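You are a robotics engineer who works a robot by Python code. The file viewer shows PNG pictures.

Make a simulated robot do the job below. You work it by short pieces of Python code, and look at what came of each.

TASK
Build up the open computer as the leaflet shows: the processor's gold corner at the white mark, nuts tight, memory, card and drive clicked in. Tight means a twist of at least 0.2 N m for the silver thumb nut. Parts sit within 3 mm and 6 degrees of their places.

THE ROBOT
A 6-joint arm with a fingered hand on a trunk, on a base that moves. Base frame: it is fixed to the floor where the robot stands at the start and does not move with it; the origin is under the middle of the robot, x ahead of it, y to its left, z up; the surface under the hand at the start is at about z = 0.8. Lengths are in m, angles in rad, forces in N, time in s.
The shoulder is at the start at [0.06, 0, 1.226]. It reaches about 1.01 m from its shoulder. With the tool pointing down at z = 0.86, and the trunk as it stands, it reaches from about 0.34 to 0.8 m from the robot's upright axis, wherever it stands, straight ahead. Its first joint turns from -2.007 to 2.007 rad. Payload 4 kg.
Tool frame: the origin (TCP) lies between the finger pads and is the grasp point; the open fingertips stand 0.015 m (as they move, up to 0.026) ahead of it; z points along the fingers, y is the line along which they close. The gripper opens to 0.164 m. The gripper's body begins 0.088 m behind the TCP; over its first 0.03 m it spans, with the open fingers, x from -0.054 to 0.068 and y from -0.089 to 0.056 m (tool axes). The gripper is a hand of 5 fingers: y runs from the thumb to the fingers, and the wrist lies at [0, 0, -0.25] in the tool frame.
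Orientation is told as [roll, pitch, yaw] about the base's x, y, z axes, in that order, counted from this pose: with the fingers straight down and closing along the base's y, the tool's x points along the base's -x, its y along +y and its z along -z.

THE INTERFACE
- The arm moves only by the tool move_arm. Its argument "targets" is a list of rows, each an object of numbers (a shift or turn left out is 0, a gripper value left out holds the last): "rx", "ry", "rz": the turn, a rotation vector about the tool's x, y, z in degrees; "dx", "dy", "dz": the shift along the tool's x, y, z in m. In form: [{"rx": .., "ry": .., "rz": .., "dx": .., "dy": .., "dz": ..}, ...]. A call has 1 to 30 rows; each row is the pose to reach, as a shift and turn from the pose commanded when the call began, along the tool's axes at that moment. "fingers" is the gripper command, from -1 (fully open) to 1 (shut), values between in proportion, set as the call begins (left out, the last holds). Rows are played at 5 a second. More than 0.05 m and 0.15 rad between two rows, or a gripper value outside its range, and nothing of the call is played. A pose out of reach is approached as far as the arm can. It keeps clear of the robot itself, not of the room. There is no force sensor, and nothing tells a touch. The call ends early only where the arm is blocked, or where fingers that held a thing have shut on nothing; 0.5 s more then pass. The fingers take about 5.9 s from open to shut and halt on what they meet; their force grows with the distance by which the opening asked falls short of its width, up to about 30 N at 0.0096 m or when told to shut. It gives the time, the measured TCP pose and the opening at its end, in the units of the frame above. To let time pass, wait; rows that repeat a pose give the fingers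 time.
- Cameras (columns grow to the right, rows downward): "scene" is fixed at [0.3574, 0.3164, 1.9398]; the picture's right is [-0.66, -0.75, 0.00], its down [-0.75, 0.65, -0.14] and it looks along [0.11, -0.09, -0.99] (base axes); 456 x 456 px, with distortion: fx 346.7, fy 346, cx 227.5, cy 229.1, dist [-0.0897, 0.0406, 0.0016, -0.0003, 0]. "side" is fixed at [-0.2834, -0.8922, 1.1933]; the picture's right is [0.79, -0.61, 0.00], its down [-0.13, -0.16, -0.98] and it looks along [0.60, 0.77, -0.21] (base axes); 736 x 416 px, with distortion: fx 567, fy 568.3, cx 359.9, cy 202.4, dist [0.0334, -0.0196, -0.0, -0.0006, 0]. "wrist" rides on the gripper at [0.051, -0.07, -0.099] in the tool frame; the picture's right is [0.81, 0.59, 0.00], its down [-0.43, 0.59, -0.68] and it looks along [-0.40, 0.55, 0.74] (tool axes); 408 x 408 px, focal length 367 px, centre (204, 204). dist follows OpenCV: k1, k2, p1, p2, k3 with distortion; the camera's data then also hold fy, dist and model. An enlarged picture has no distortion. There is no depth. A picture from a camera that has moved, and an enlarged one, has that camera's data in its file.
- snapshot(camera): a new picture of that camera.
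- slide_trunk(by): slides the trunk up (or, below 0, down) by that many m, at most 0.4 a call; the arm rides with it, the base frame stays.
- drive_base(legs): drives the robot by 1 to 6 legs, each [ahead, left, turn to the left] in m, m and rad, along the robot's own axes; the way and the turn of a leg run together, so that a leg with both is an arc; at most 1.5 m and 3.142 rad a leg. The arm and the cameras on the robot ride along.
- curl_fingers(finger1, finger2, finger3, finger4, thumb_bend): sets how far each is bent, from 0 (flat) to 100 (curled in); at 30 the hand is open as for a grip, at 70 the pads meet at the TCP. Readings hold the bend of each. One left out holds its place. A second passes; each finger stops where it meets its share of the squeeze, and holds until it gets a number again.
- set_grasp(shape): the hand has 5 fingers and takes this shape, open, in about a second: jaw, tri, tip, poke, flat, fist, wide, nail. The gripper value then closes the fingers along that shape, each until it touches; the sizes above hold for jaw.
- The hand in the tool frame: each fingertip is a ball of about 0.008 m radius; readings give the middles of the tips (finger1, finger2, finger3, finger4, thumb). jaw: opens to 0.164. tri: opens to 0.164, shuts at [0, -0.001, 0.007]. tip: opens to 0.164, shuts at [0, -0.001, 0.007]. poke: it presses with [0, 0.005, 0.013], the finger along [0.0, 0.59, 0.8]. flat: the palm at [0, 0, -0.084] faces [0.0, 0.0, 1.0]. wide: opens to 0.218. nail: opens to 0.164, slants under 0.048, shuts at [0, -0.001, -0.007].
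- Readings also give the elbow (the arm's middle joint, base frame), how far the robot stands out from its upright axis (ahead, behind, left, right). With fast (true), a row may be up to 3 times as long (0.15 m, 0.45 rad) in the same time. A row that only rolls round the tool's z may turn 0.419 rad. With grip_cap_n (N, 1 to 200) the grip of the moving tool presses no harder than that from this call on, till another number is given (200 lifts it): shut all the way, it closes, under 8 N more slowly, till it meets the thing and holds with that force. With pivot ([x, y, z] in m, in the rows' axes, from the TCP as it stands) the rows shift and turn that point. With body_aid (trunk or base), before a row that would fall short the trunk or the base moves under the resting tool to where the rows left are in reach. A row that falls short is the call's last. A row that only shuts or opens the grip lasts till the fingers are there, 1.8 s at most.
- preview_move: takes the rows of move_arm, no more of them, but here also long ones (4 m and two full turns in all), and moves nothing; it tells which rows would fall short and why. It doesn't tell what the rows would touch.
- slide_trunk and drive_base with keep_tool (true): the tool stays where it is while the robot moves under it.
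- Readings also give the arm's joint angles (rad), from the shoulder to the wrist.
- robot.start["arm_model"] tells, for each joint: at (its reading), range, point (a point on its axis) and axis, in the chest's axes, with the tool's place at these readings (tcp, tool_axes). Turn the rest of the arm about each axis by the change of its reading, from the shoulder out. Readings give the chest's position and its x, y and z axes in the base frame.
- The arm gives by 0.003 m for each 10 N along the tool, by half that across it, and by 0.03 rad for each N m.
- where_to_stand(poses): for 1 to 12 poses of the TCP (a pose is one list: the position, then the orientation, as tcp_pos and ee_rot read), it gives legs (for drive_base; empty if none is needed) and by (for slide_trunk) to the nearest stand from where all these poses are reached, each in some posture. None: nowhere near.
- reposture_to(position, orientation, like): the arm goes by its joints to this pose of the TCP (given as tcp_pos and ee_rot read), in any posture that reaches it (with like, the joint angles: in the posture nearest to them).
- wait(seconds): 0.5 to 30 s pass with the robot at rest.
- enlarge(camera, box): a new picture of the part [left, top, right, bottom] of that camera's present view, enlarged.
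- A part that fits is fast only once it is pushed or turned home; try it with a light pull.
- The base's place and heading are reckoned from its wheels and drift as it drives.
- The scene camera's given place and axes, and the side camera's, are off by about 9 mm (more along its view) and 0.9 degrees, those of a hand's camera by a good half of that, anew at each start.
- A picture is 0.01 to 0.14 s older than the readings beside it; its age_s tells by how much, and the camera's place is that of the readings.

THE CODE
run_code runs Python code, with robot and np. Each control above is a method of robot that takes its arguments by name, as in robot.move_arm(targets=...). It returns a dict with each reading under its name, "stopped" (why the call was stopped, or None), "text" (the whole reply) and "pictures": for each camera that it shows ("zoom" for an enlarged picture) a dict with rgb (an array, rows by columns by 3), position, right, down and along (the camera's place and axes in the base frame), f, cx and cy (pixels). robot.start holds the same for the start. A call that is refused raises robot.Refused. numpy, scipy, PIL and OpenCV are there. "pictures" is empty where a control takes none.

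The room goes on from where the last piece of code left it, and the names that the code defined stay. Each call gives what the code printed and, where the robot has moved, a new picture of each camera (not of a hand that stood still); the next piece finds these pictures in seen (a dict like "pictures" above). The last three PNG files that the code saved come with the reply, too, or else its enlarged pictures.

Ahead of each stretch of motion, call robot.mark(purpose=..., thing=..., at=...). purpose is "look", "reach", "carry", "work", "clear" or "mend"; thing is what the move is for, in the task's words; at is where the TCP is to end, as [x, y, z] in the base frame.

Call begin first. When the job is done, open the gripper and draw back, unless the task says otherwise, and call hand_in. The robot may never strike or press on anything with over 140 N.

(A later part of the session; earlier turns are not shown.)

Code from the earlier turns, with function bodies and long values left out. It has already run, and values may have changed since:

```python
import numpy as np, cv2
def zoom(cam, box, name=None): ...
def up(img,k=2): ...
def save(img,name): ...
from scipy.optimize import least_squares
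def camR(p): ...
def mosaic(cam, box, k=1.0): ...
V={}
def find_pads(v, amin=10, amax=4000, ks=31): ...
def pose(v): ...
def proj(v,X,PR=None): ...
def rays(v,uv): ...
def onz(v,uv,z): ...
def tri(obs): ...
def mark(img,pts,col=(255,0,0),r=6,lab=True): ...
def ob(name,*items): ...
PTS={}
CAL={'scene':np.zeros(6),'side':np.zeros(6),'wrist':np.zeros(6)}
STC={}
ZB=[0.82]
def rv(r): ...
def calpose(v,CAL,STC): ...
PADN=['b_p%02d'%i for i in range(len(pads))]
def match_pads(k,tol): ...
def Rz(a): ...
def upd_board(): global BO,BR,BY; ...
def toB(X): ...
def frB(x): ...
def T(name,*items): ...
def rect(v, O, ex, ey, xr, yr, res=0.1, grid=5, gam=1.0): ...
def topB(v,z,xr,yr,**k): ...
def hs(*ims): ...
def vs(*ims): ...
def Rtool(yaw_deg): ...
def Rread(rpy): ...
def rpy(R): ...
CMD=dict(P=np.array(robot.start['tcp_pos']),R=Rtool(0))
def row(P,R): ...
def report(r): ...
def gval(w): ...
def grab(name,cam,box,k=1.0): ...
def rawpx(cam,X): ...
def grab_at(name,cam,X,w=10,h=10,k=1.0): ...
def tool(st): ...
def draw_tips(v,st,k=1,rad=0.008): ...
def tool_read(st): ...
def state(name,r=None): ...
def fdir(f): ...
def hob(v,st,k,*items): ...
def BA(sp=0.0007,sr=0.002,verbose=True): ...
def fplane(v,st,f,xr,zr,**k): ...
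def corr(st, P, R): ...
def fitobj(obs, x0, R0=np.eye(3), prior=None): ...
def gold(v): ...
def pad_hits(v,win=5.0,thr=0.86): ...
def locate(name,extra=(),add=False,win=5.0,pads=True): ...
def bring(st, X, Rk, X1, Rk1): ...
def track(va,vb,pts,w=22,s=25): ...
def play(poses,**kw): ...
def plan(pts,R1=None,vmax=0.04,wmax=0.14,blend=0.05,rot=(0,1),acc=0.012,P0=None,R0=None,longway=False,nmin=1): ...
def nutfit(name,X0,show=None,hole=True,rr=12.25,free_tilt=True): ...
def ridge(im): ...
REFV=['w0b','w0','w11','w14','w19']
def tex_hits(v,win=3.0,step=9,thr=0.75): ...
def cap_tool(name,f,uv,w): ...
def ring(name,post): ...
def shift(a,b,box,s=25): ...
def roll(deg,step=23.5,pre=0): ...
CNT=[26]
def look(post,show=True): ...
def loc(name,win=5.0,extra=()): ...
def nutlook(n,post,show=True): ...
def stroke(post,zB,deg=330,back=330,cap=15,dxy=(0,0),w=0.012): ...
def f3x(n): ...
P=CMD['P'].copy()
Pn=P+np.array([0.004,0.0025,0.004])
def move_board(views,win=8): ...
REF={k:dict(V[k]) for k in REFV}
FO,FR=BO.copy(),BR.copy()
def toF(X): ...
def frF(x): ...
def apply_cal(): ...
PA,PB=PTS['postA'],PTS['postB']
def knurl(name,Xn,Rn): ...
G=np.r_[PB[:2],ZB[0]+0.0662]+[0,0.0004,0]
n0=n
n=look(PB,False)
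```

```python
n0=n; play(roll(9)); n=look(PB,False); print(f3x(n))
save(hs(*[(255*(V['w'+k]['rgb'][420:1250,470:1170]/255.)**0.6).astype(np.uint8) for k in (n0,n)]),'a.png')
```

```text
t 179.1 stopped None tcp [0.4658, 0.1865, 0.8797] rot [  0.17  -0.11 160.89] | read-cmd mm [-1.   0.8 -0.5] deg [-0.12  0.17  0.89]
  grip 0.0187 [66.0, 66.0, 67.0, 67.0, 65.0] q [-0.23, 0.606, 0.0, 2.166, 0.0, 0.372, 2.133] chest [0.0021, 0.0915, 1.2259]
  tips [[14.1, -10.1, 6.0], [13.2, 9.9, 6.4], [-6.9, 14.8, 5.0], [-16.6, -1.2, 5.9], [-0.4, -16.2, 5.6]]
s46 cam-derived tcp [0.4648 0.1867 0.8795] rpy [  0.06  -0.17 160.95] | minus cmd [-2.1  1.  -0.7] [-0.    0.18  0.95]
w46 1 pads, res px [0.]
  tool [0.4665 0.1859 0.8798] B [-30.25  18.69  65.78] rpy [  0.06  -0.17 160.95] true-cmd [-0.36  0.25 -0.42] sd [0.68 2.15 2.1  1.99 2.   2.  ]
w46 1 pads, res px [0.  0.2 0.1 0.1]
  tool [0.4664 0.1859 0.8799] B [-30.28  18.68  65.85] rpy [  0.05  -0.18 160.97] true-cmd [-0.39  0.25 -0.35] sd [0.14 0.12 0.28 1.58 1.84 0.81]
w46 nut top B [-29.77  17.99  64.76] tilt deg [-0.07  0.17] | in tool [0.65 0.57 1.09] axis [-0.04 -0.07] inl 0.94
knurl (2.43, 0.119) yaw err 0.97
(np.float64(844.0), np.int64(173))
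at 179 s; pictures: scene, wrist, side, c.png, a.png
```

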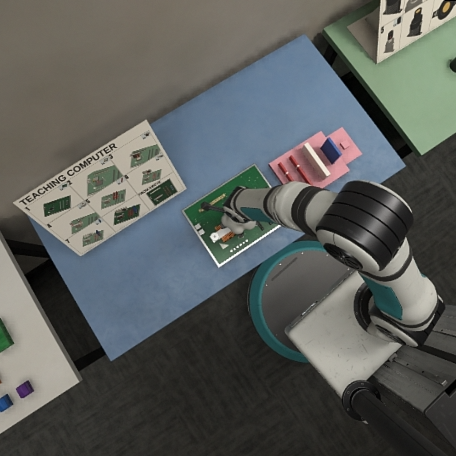

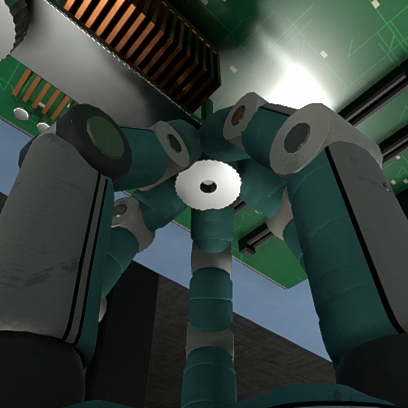

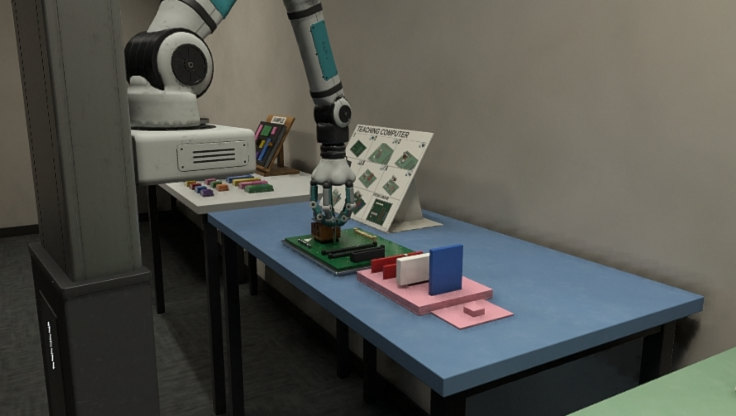

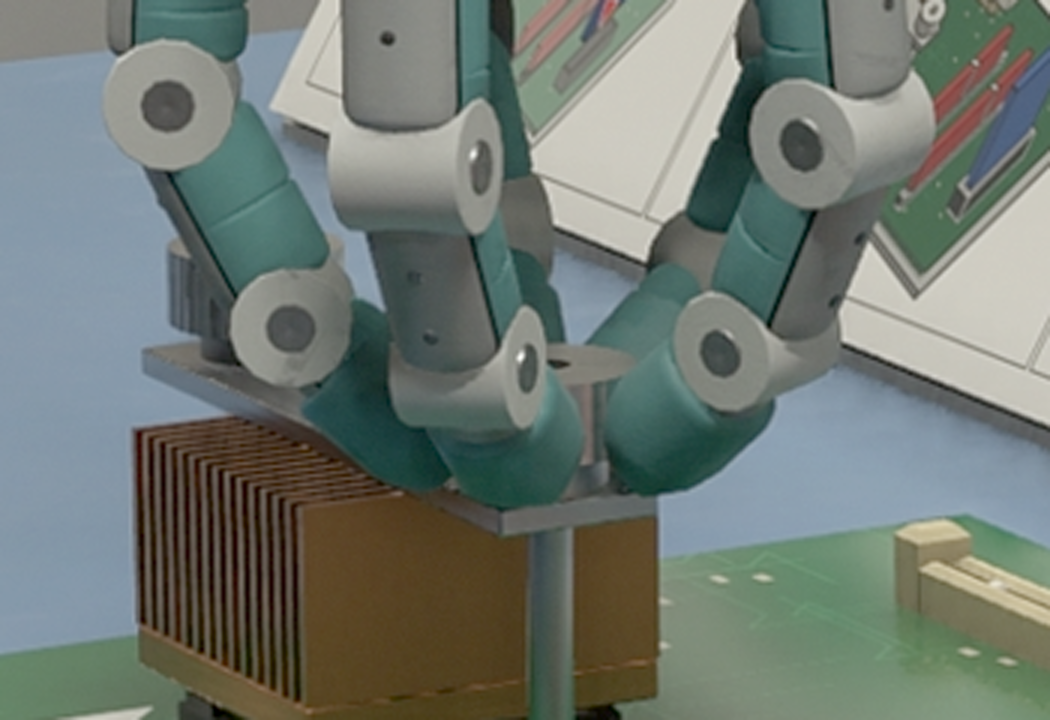

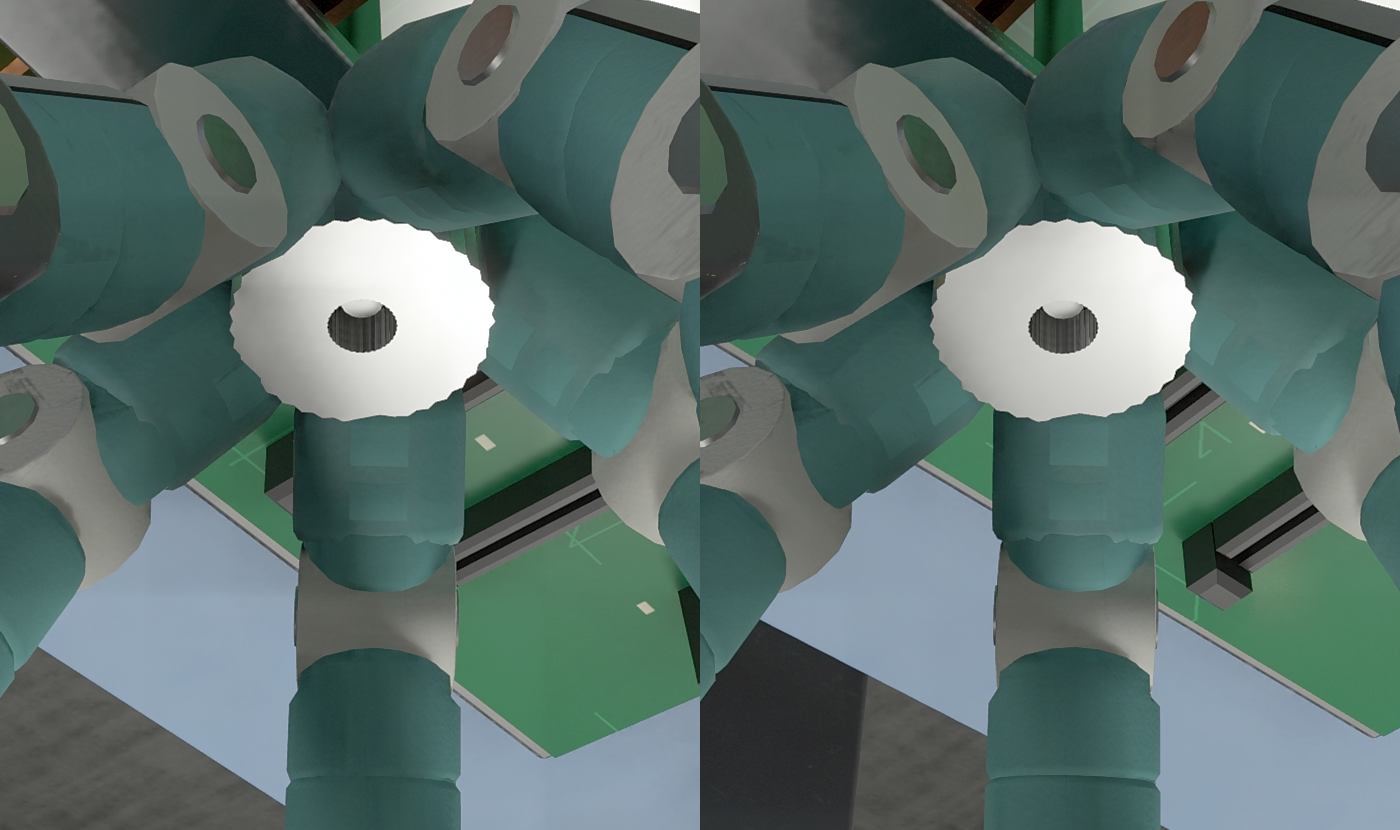

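```python
P=CMD['P'].copy(); G=np.r_[PA[:2],ZB[0]+0.0662]+[0,0.0005,0]
robot.mark(purpose='reach',thing='first silver thumb nut',at=[float(a) for a in G])
play([(P,CMD['R'])],fingers=gval(0.037))
pl=plan([P+[0,0,0.034],G+[0,0,0.034],G],Rtool(-110),vmax=0.016,acc=0.006,blend=0.016,rot=(0.05,0.95)); print(len(pl))
play(pl)
play([(G,CMD['R'])],fingers=gval(0.010),grip_cap_n=22)
robot.mark(purpose='work',thing='first silver thumb nut',at=[float(a) for a in G])
n0=look(PA,False); print(f3x(n0))
play(roll(28)); n=look(PA,False); print(f3x(n))
save(hs(*[(255*(V['w'+k]['rgb'][420:1250,470:1170]/255.)**0.6).astype(np.uint8) for k in (n0,n)]),'a.png')
```

```text
t 180.6 stopped None tcp [0.4667, 0.1836, 0.881] rot [  0.17  -0.23 159.97] | read-cmd mm [-0.1 -2.1  0.8] deg [-0.08  0.27 -0.03]
  grip 0.0376 [61.0, 61.0, 61.0, 61.0, 61.0] q [-0.229, 0.606, 0.0, 2.162, 0.002, 0.379, 2.145] chest [0.0021, 0.0911, 1.2259]
  tips [[25.8, -8.8, 5.4], [15.4, 20.7, 7.5], [-14.5, 21.3, 7.3], [-26.0, -8.0, 6.4], [-0.4, -25.4, 5.7]]
16
t 184.1 stopped None tcp [0.4767, 0.2711, 0.88] rot [  -0.34   -0.46 -110.07] | read-cmd mm [-1.3 -1.8 -0.2] deg [-0.31  0.48 -0.07]
  grip 0.0376 [61.0, 61.0, 61.0, 61.0, 61.0] q [-0.412, 0.661, 0.0, 2.039, 0.0, 0.449, 0.763] chest [0.0022, 0.0916, 1.2259]
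  tips [[25.8, -8.8, 5.4], [15.4, 20.7, 7.5], [-14.5, 21.3, 7.3], [-25.8, -8.6, 6.7], [-0.4, -25.4, 5.7]]
t 185.6 stopped None tcp [0.4771, 0.2708, 0.8797] rot [  -0.34   -0.29 -110.29] | read-cmd mm [-0.9 -2.1 -0.5] deg [-0.15  0.42 -0.3 ]
  grip 0.0198 [66.0, 66.0, 67.0, 66.0, 65.0] q [-0.412, 0.661, 0.0, 2.039, -0.002, 0.447, 0.764] chest [0.0023, 0.0913, 1.2259]
  tips [[15.4, -5.6, 6.3], [9.6, 13.7, 6.5], [-8.4, 13.7, 6.4], [-15.3, -5.5, 6.0], [-0.2, -16.5, 5.6]]
s47 cam-derived tcp [0.478  0.2715 0.8793] rpy [  -0.28   -0.34 -110.21] | minus cmd [-0.  -1.4 -1. ] [-0.22  0.38 -0.21]
w47 7 pads, res px [0.2 0.1 0.1 0.  0.1 0.1 0. ]
  tool [0.4781 0.2719 0.8795] B [-29.58 105.47  65.5 ] rpy [  -0.29   -0.34 -110.21] true-cmd [ 0.09 -0.96 -0.7 ] sd [0.19 0.14 0.56 1.82 1.77 0.53]
w47 7 pads, res px [0.  0.1 0.1 0.1 0.1 0.2 0.1 0.3 0.1 7.3 0.2 0.2 0.1 0.  0.  0.  0.1 0.  0.1 0.1 0.  0.  0.1 0.1 0.2 0.2 0.  0.2 0.  0.1 0.1 0.1 0.1 0.1 0.1 0.1]
  tool [0.4781 0.2719 0.8796] B [-29.56 105.48  65.56] rpy [  -0.32   -0.35 -110.2 ] true-cmd [ 0.11 -0.95 -0.64] sd [0.09 0.07 0.17 0.71 1.17 0.21]
w47 nut top B [-29.91 106.06  64.74] tilt deg [0.3  0.01] | in tool [ 0.49 -0.46  0.81] axis [-0.63 -0.22] inl 0.92
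knurl (-3.26, 0.121) yaw err -0.2
(np.float64(828.0), np.int64(173))
t 186.5 stopped None tcp [0.477, 0.2718, 0.8796] rot [  -0.11   -0.17 -137.91] | read-cmd mm [-1.  -1.1 -0.6] deg [-0.03  0.2   0.09]
  grip 0.0194 [67.0, 67.0, 68.0, 67.0, 65.0] q [-0.41, 0.661, 0.0, 2.042, 0.002, 0.44, 1.243] chest [0.0024, 0.0914, 1.2259]
  tips [[13.6, -9.9, 5.2], [12.7, 10.1, 5.5], [-4.2, 15.5, 4.6], [-16.1, 0.1, 5.9], [-0.2, -16.5, 5.6]]
s48 cam-derived tcp [0.4774 0.2711 0.8784] rpy [  -0.16   -0.21 -137.97] | minus cmd [-0.7 -1.8 -1.8] [-0.03  0.27  0.03]
w48 12 pads, res px [0.2 0.1 0.  0.  0.1 0.1 0.  0.3 0.1 0.1 0.1 0.1]
  tool [0.4782 0.2721 0.8791] B [-29.49 105.68  65.05] rpy [  -0.16   -0.24 -137.9 ] true-cmd [ 0.22 -0.76 -1.15] sd [0.11 0.07 0.16 0.65 0.9  0.4 ]
w48 12 pads, res px [0.1 0.  0.1 0.1 0.  0.1 0.1 0.4 0.2 0.1 0.1 0.1 0.3 0.2 0.5 0.1 0.1 0.  0.1 0.  0.  0.1 0.2 0.5 0.2 0.1 0.2 0.1 0.1 0.  0.2 0.1 0.  0.  0.4 0.1 0.2 0.1 0.2
 0.  0.1 0.1]
  tool [0.4782 0.2721 0.8791] B [-29.49 105.67  65.03] rpy [  -0.15   -0.23 -137.9 ] true-cmd [ 0.21 -0.77 -1.17] sd [0.07 0.05 0.11 0.42 0.73 0.22]
w48 nut top B [-29.74 105.95  64.53] tilt deg [ 0.35 -0.09] | in tool [ 0.05 -0.37  0.5 ] axis [-0.53  0.05] inl 0.9
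knurl (4.24, 0.096) yaw err 0.1
(np.float64(813.5), np.int64(166))
at 186 s; pictures: scene, wrist, side, c.png, a.png
```

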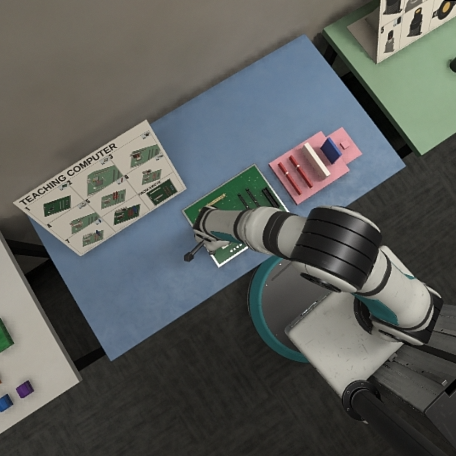

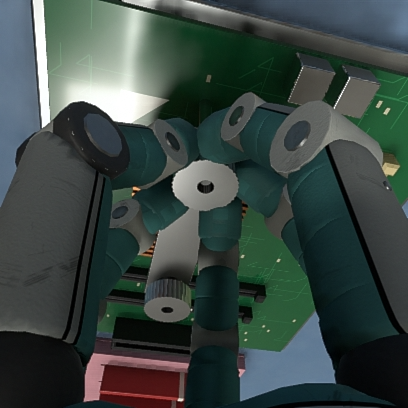

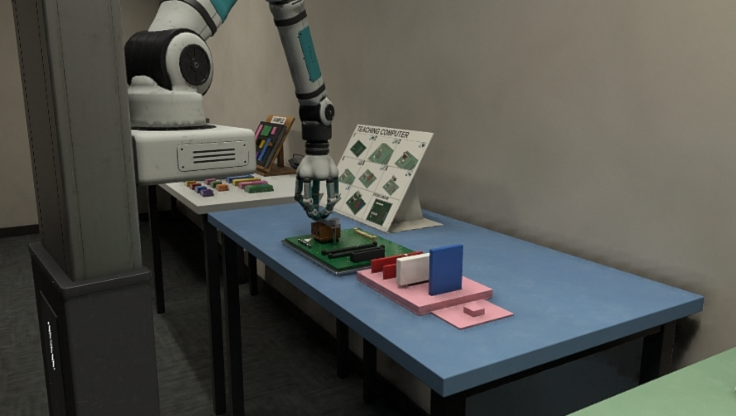

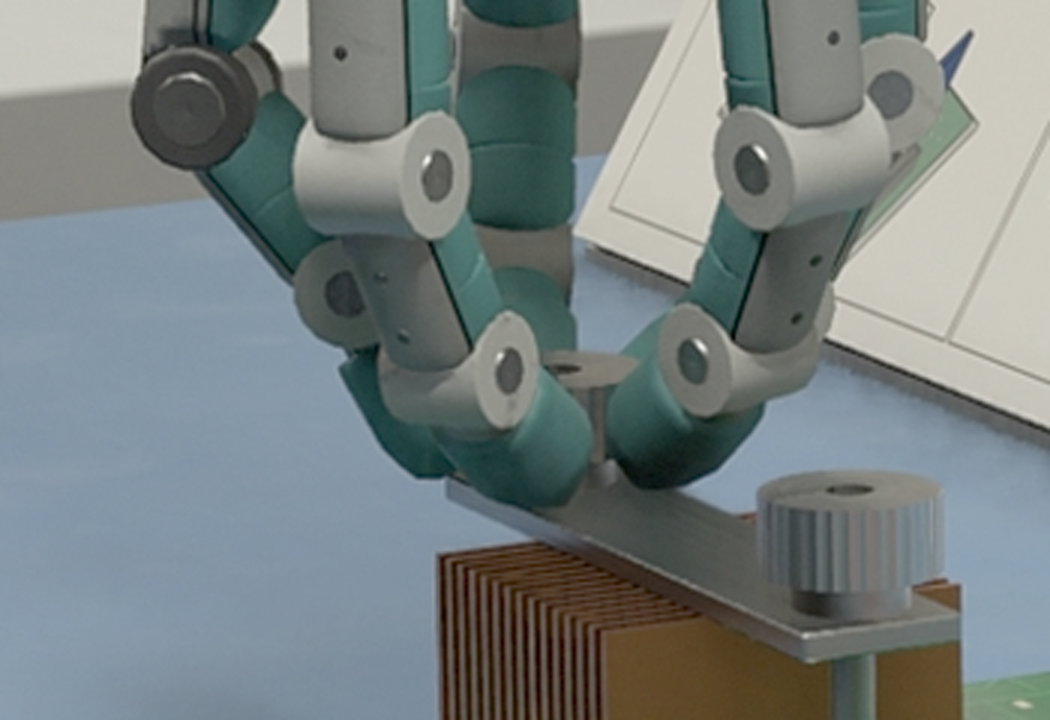

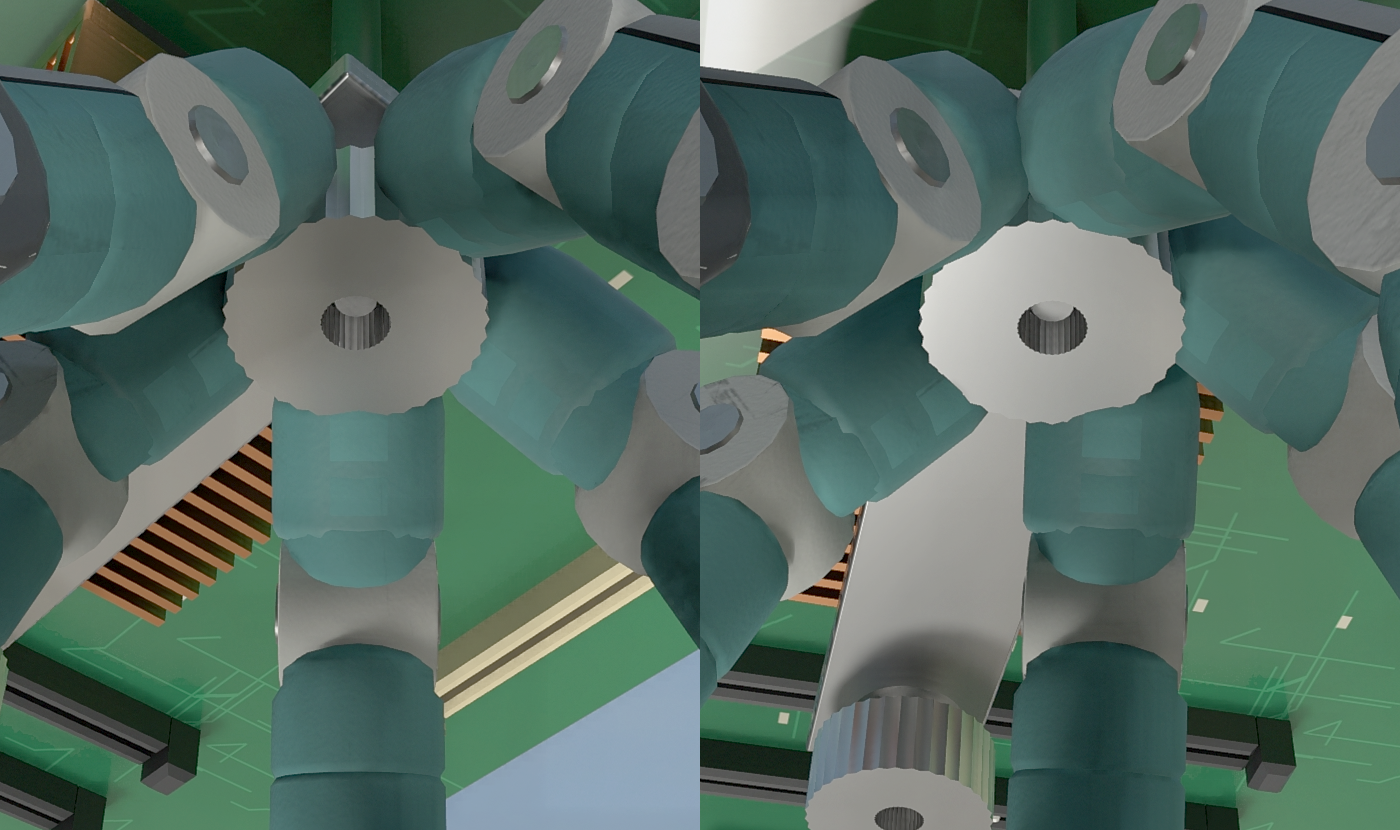

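```python
n0=n; play(roll(9)); n=look(PA,False)
save(hs(*[(255*(V['w'+k]['rgb'][420:1250,470:1170]/255.)**0.6).astype(np.uint8) for k in (n0,n)]),'a.png')
```

```text
t 187.2 stopped None tcp [0.4772, 0.2718, 0.8798] rot [   0.     -0.29 -146.68] | read-cmd mm [-0.8 -1.1 -0.4] deg [-0.16  0.24  0.32]
  grip 0.0194 [67.0, 67.0, 67.0, 66.0, 65.0] q [-0.412, 0.661, 0.0, 2.04, 0.002, 0.442, 1.398] chest [0.0027, 0.0914, 1.2259]
  tips [[13.5, -9.7, 5.9], [12.1, 10.9, 6.2], [-5.5, 15.3, 4.9], [-16.2, -3.9, 6.0], [-0.2, -16.5, 5.6]]
s49 cam-derived tcp [0.4776 0.2718 0.8785] rpy [  -0.1    -0.29 -146.66] | minus cmd [-0.4 -1.1 -1.7] [-0.08  0.3   0.34]
w49 11 pads, res px [0.1 0.1 0.1 0.1 0.1 0.  0.2 0.1 0.2 0.1 0.1]
  tool [0.4787 0.2723 0.8793] B [-29.   105.89  65.28] rpy [  -0.1    -0.27 -146.65] true-cmd [ 0.72 -0.61 -0.92] sd [0.1  0.07 0.16 0.64 0.93 0.38]
w49 11 pads, res px [0.1 0.1 0.  0.  0.1 0.1 0.3 0.1 0.2 0.1 0.2 0.3 0.3 0.2 0.7 0.  0.2 0.1 0.1 0.  0.  0.1 0.1 0.1 0.1 0.  0.  0.1 0.1 0.2 0.6 0.1 0.1 0.1 0.2 0.  0.1 0.  0.
 0.  0.1]
  tool [0.4787 0.2723 0.8793] B [-29.04 105.88  65.31] rpy [  -0.1    -0.25 -146.64] true-cmd [ 0.69 -0.62 -0.89] sd [0.07 0.04 0.09 0.34 0.71 0.19]
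w49 nut top B [-29.74 105.98  64.55] tilt deg [ 0.33 -0.05] | in tool [-0.47 -0.53  0.77] axis [-0.48  0.15] inl 0.93
knurl (-3.83, 0.122) yaw err 0.36
at 187 s; pictures: scene, wrist, side, c.png, a.png
```

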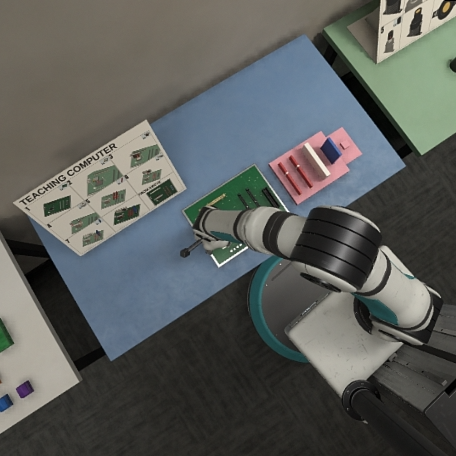

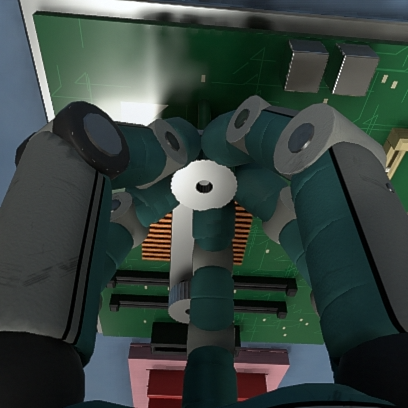

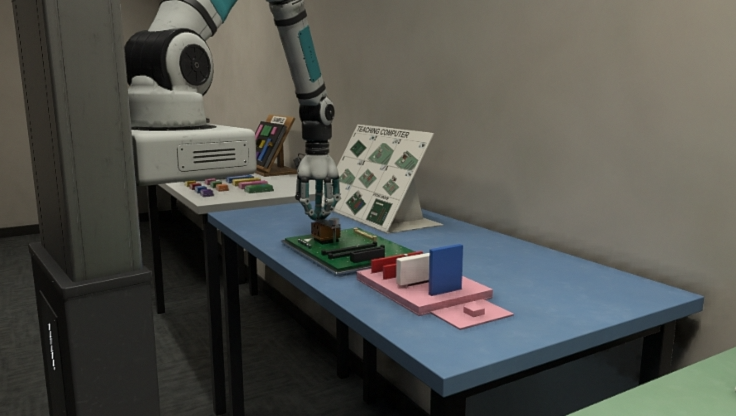

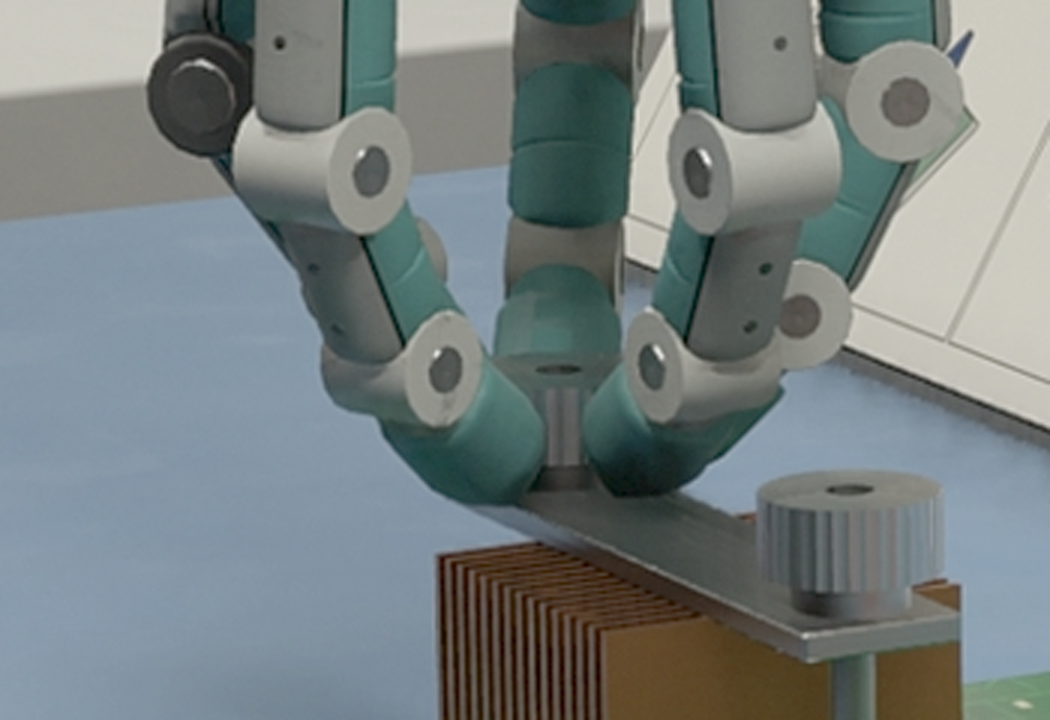

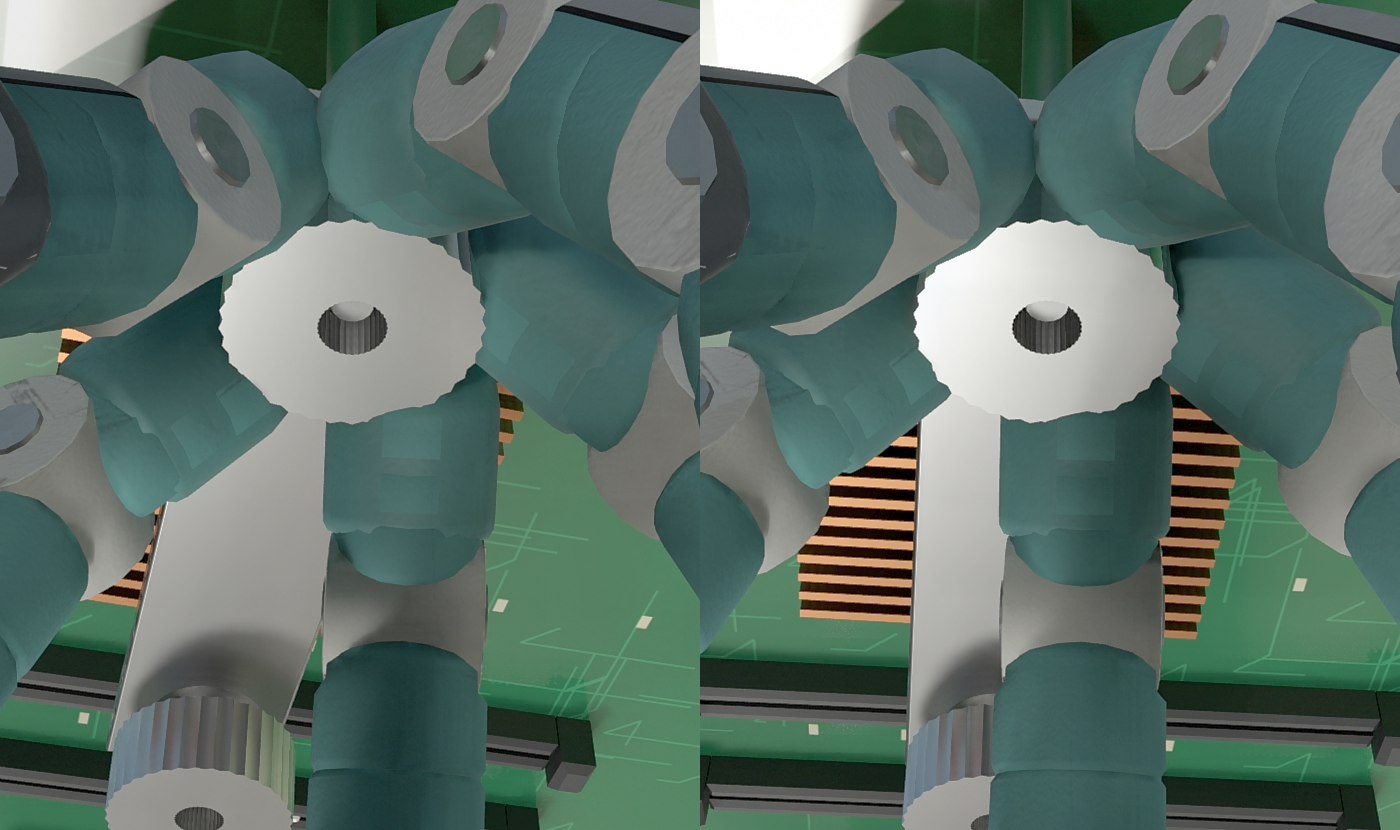

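```python
import inspect
robot.mark(purpose='work',thing='silver thumb nut',at=[float(x) for x in CMD['P']])
play(roll(11)); n=look(PA,True)
```

```text
t 188.0 stopped None tcp [0.479, 0.2738, 0.8803] rot [   0.17   -0.06 -157.56] | read-cmd mm [1.  0.9 0.1] deg [-0.18 -0.01  0.44]
  grip 0.0193 [68.0, 67.0, 66.0, 65.0, 65.0] q [-0.414, 0.661, 0.0, 2.039, -0.009, 0.442, 1.599] chest [0.0031, 0.0907, 1.2267]
  tips [[15.1, -1.9, 4.7], [6.3, 13.9, 5.8], [-12.1, 12.7, 6.5], [-15.1, -10.7, 6.2], [-0.2, -16.5, 5.6]]
s50 cam-derived tcp [0.48   0.2733 0.8795] rpy [   0.31   -0.08 -157.4 ] | minus cmd [ 2.   0.5 -0.7] [-0.31 -0.05  0.6 ]
w50 8 pads, res px [0.2 0.2 0.1 0.  0.1 0.2 0.1 0.3]
  tool [0.4803 0.2732 0.8796] B [-27.58 107.02  65.53] rpy [   0.22   -0.11 -157.39] true-cmd [ 2.27  0.32 -0.67] sd [0.16 0.08 0.22 1.02 1.43 0.64]
w50 8 pads, res px [0.3 0.1 0.  0.2 0.2 0.2 0.2 0.1 0.3 0.1 0.1 0.2 0.1 0.1 0.1 0.3 0.1 0.1 0.4 0.1 0.1 0.1 0.1 0.1 0.2 0.1 0.2 0.  0.1 0.6 0.2 0.1 0.7]
  tool [0.4803 0.2732 0.8797] B [-27.58 107.01  65.63] rpy [   0.19   -0.11 -157.38] true-cmd [ 2.27  0.32 -0.57] sd [0.07 0.04 0.09 0.44 0.62 0.27]
w50 nut top B [-29.76 105.94  64.45] tilt deg [0.13 0.24] | in tool [-2.42 -0.16  1.19] axis [0.06 0.4 ] inl 0.92
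knurl (0.9, 0.109) yaw err 0.62
at 188 s; pictures: scene, wrist, side, a.png, c.png
```

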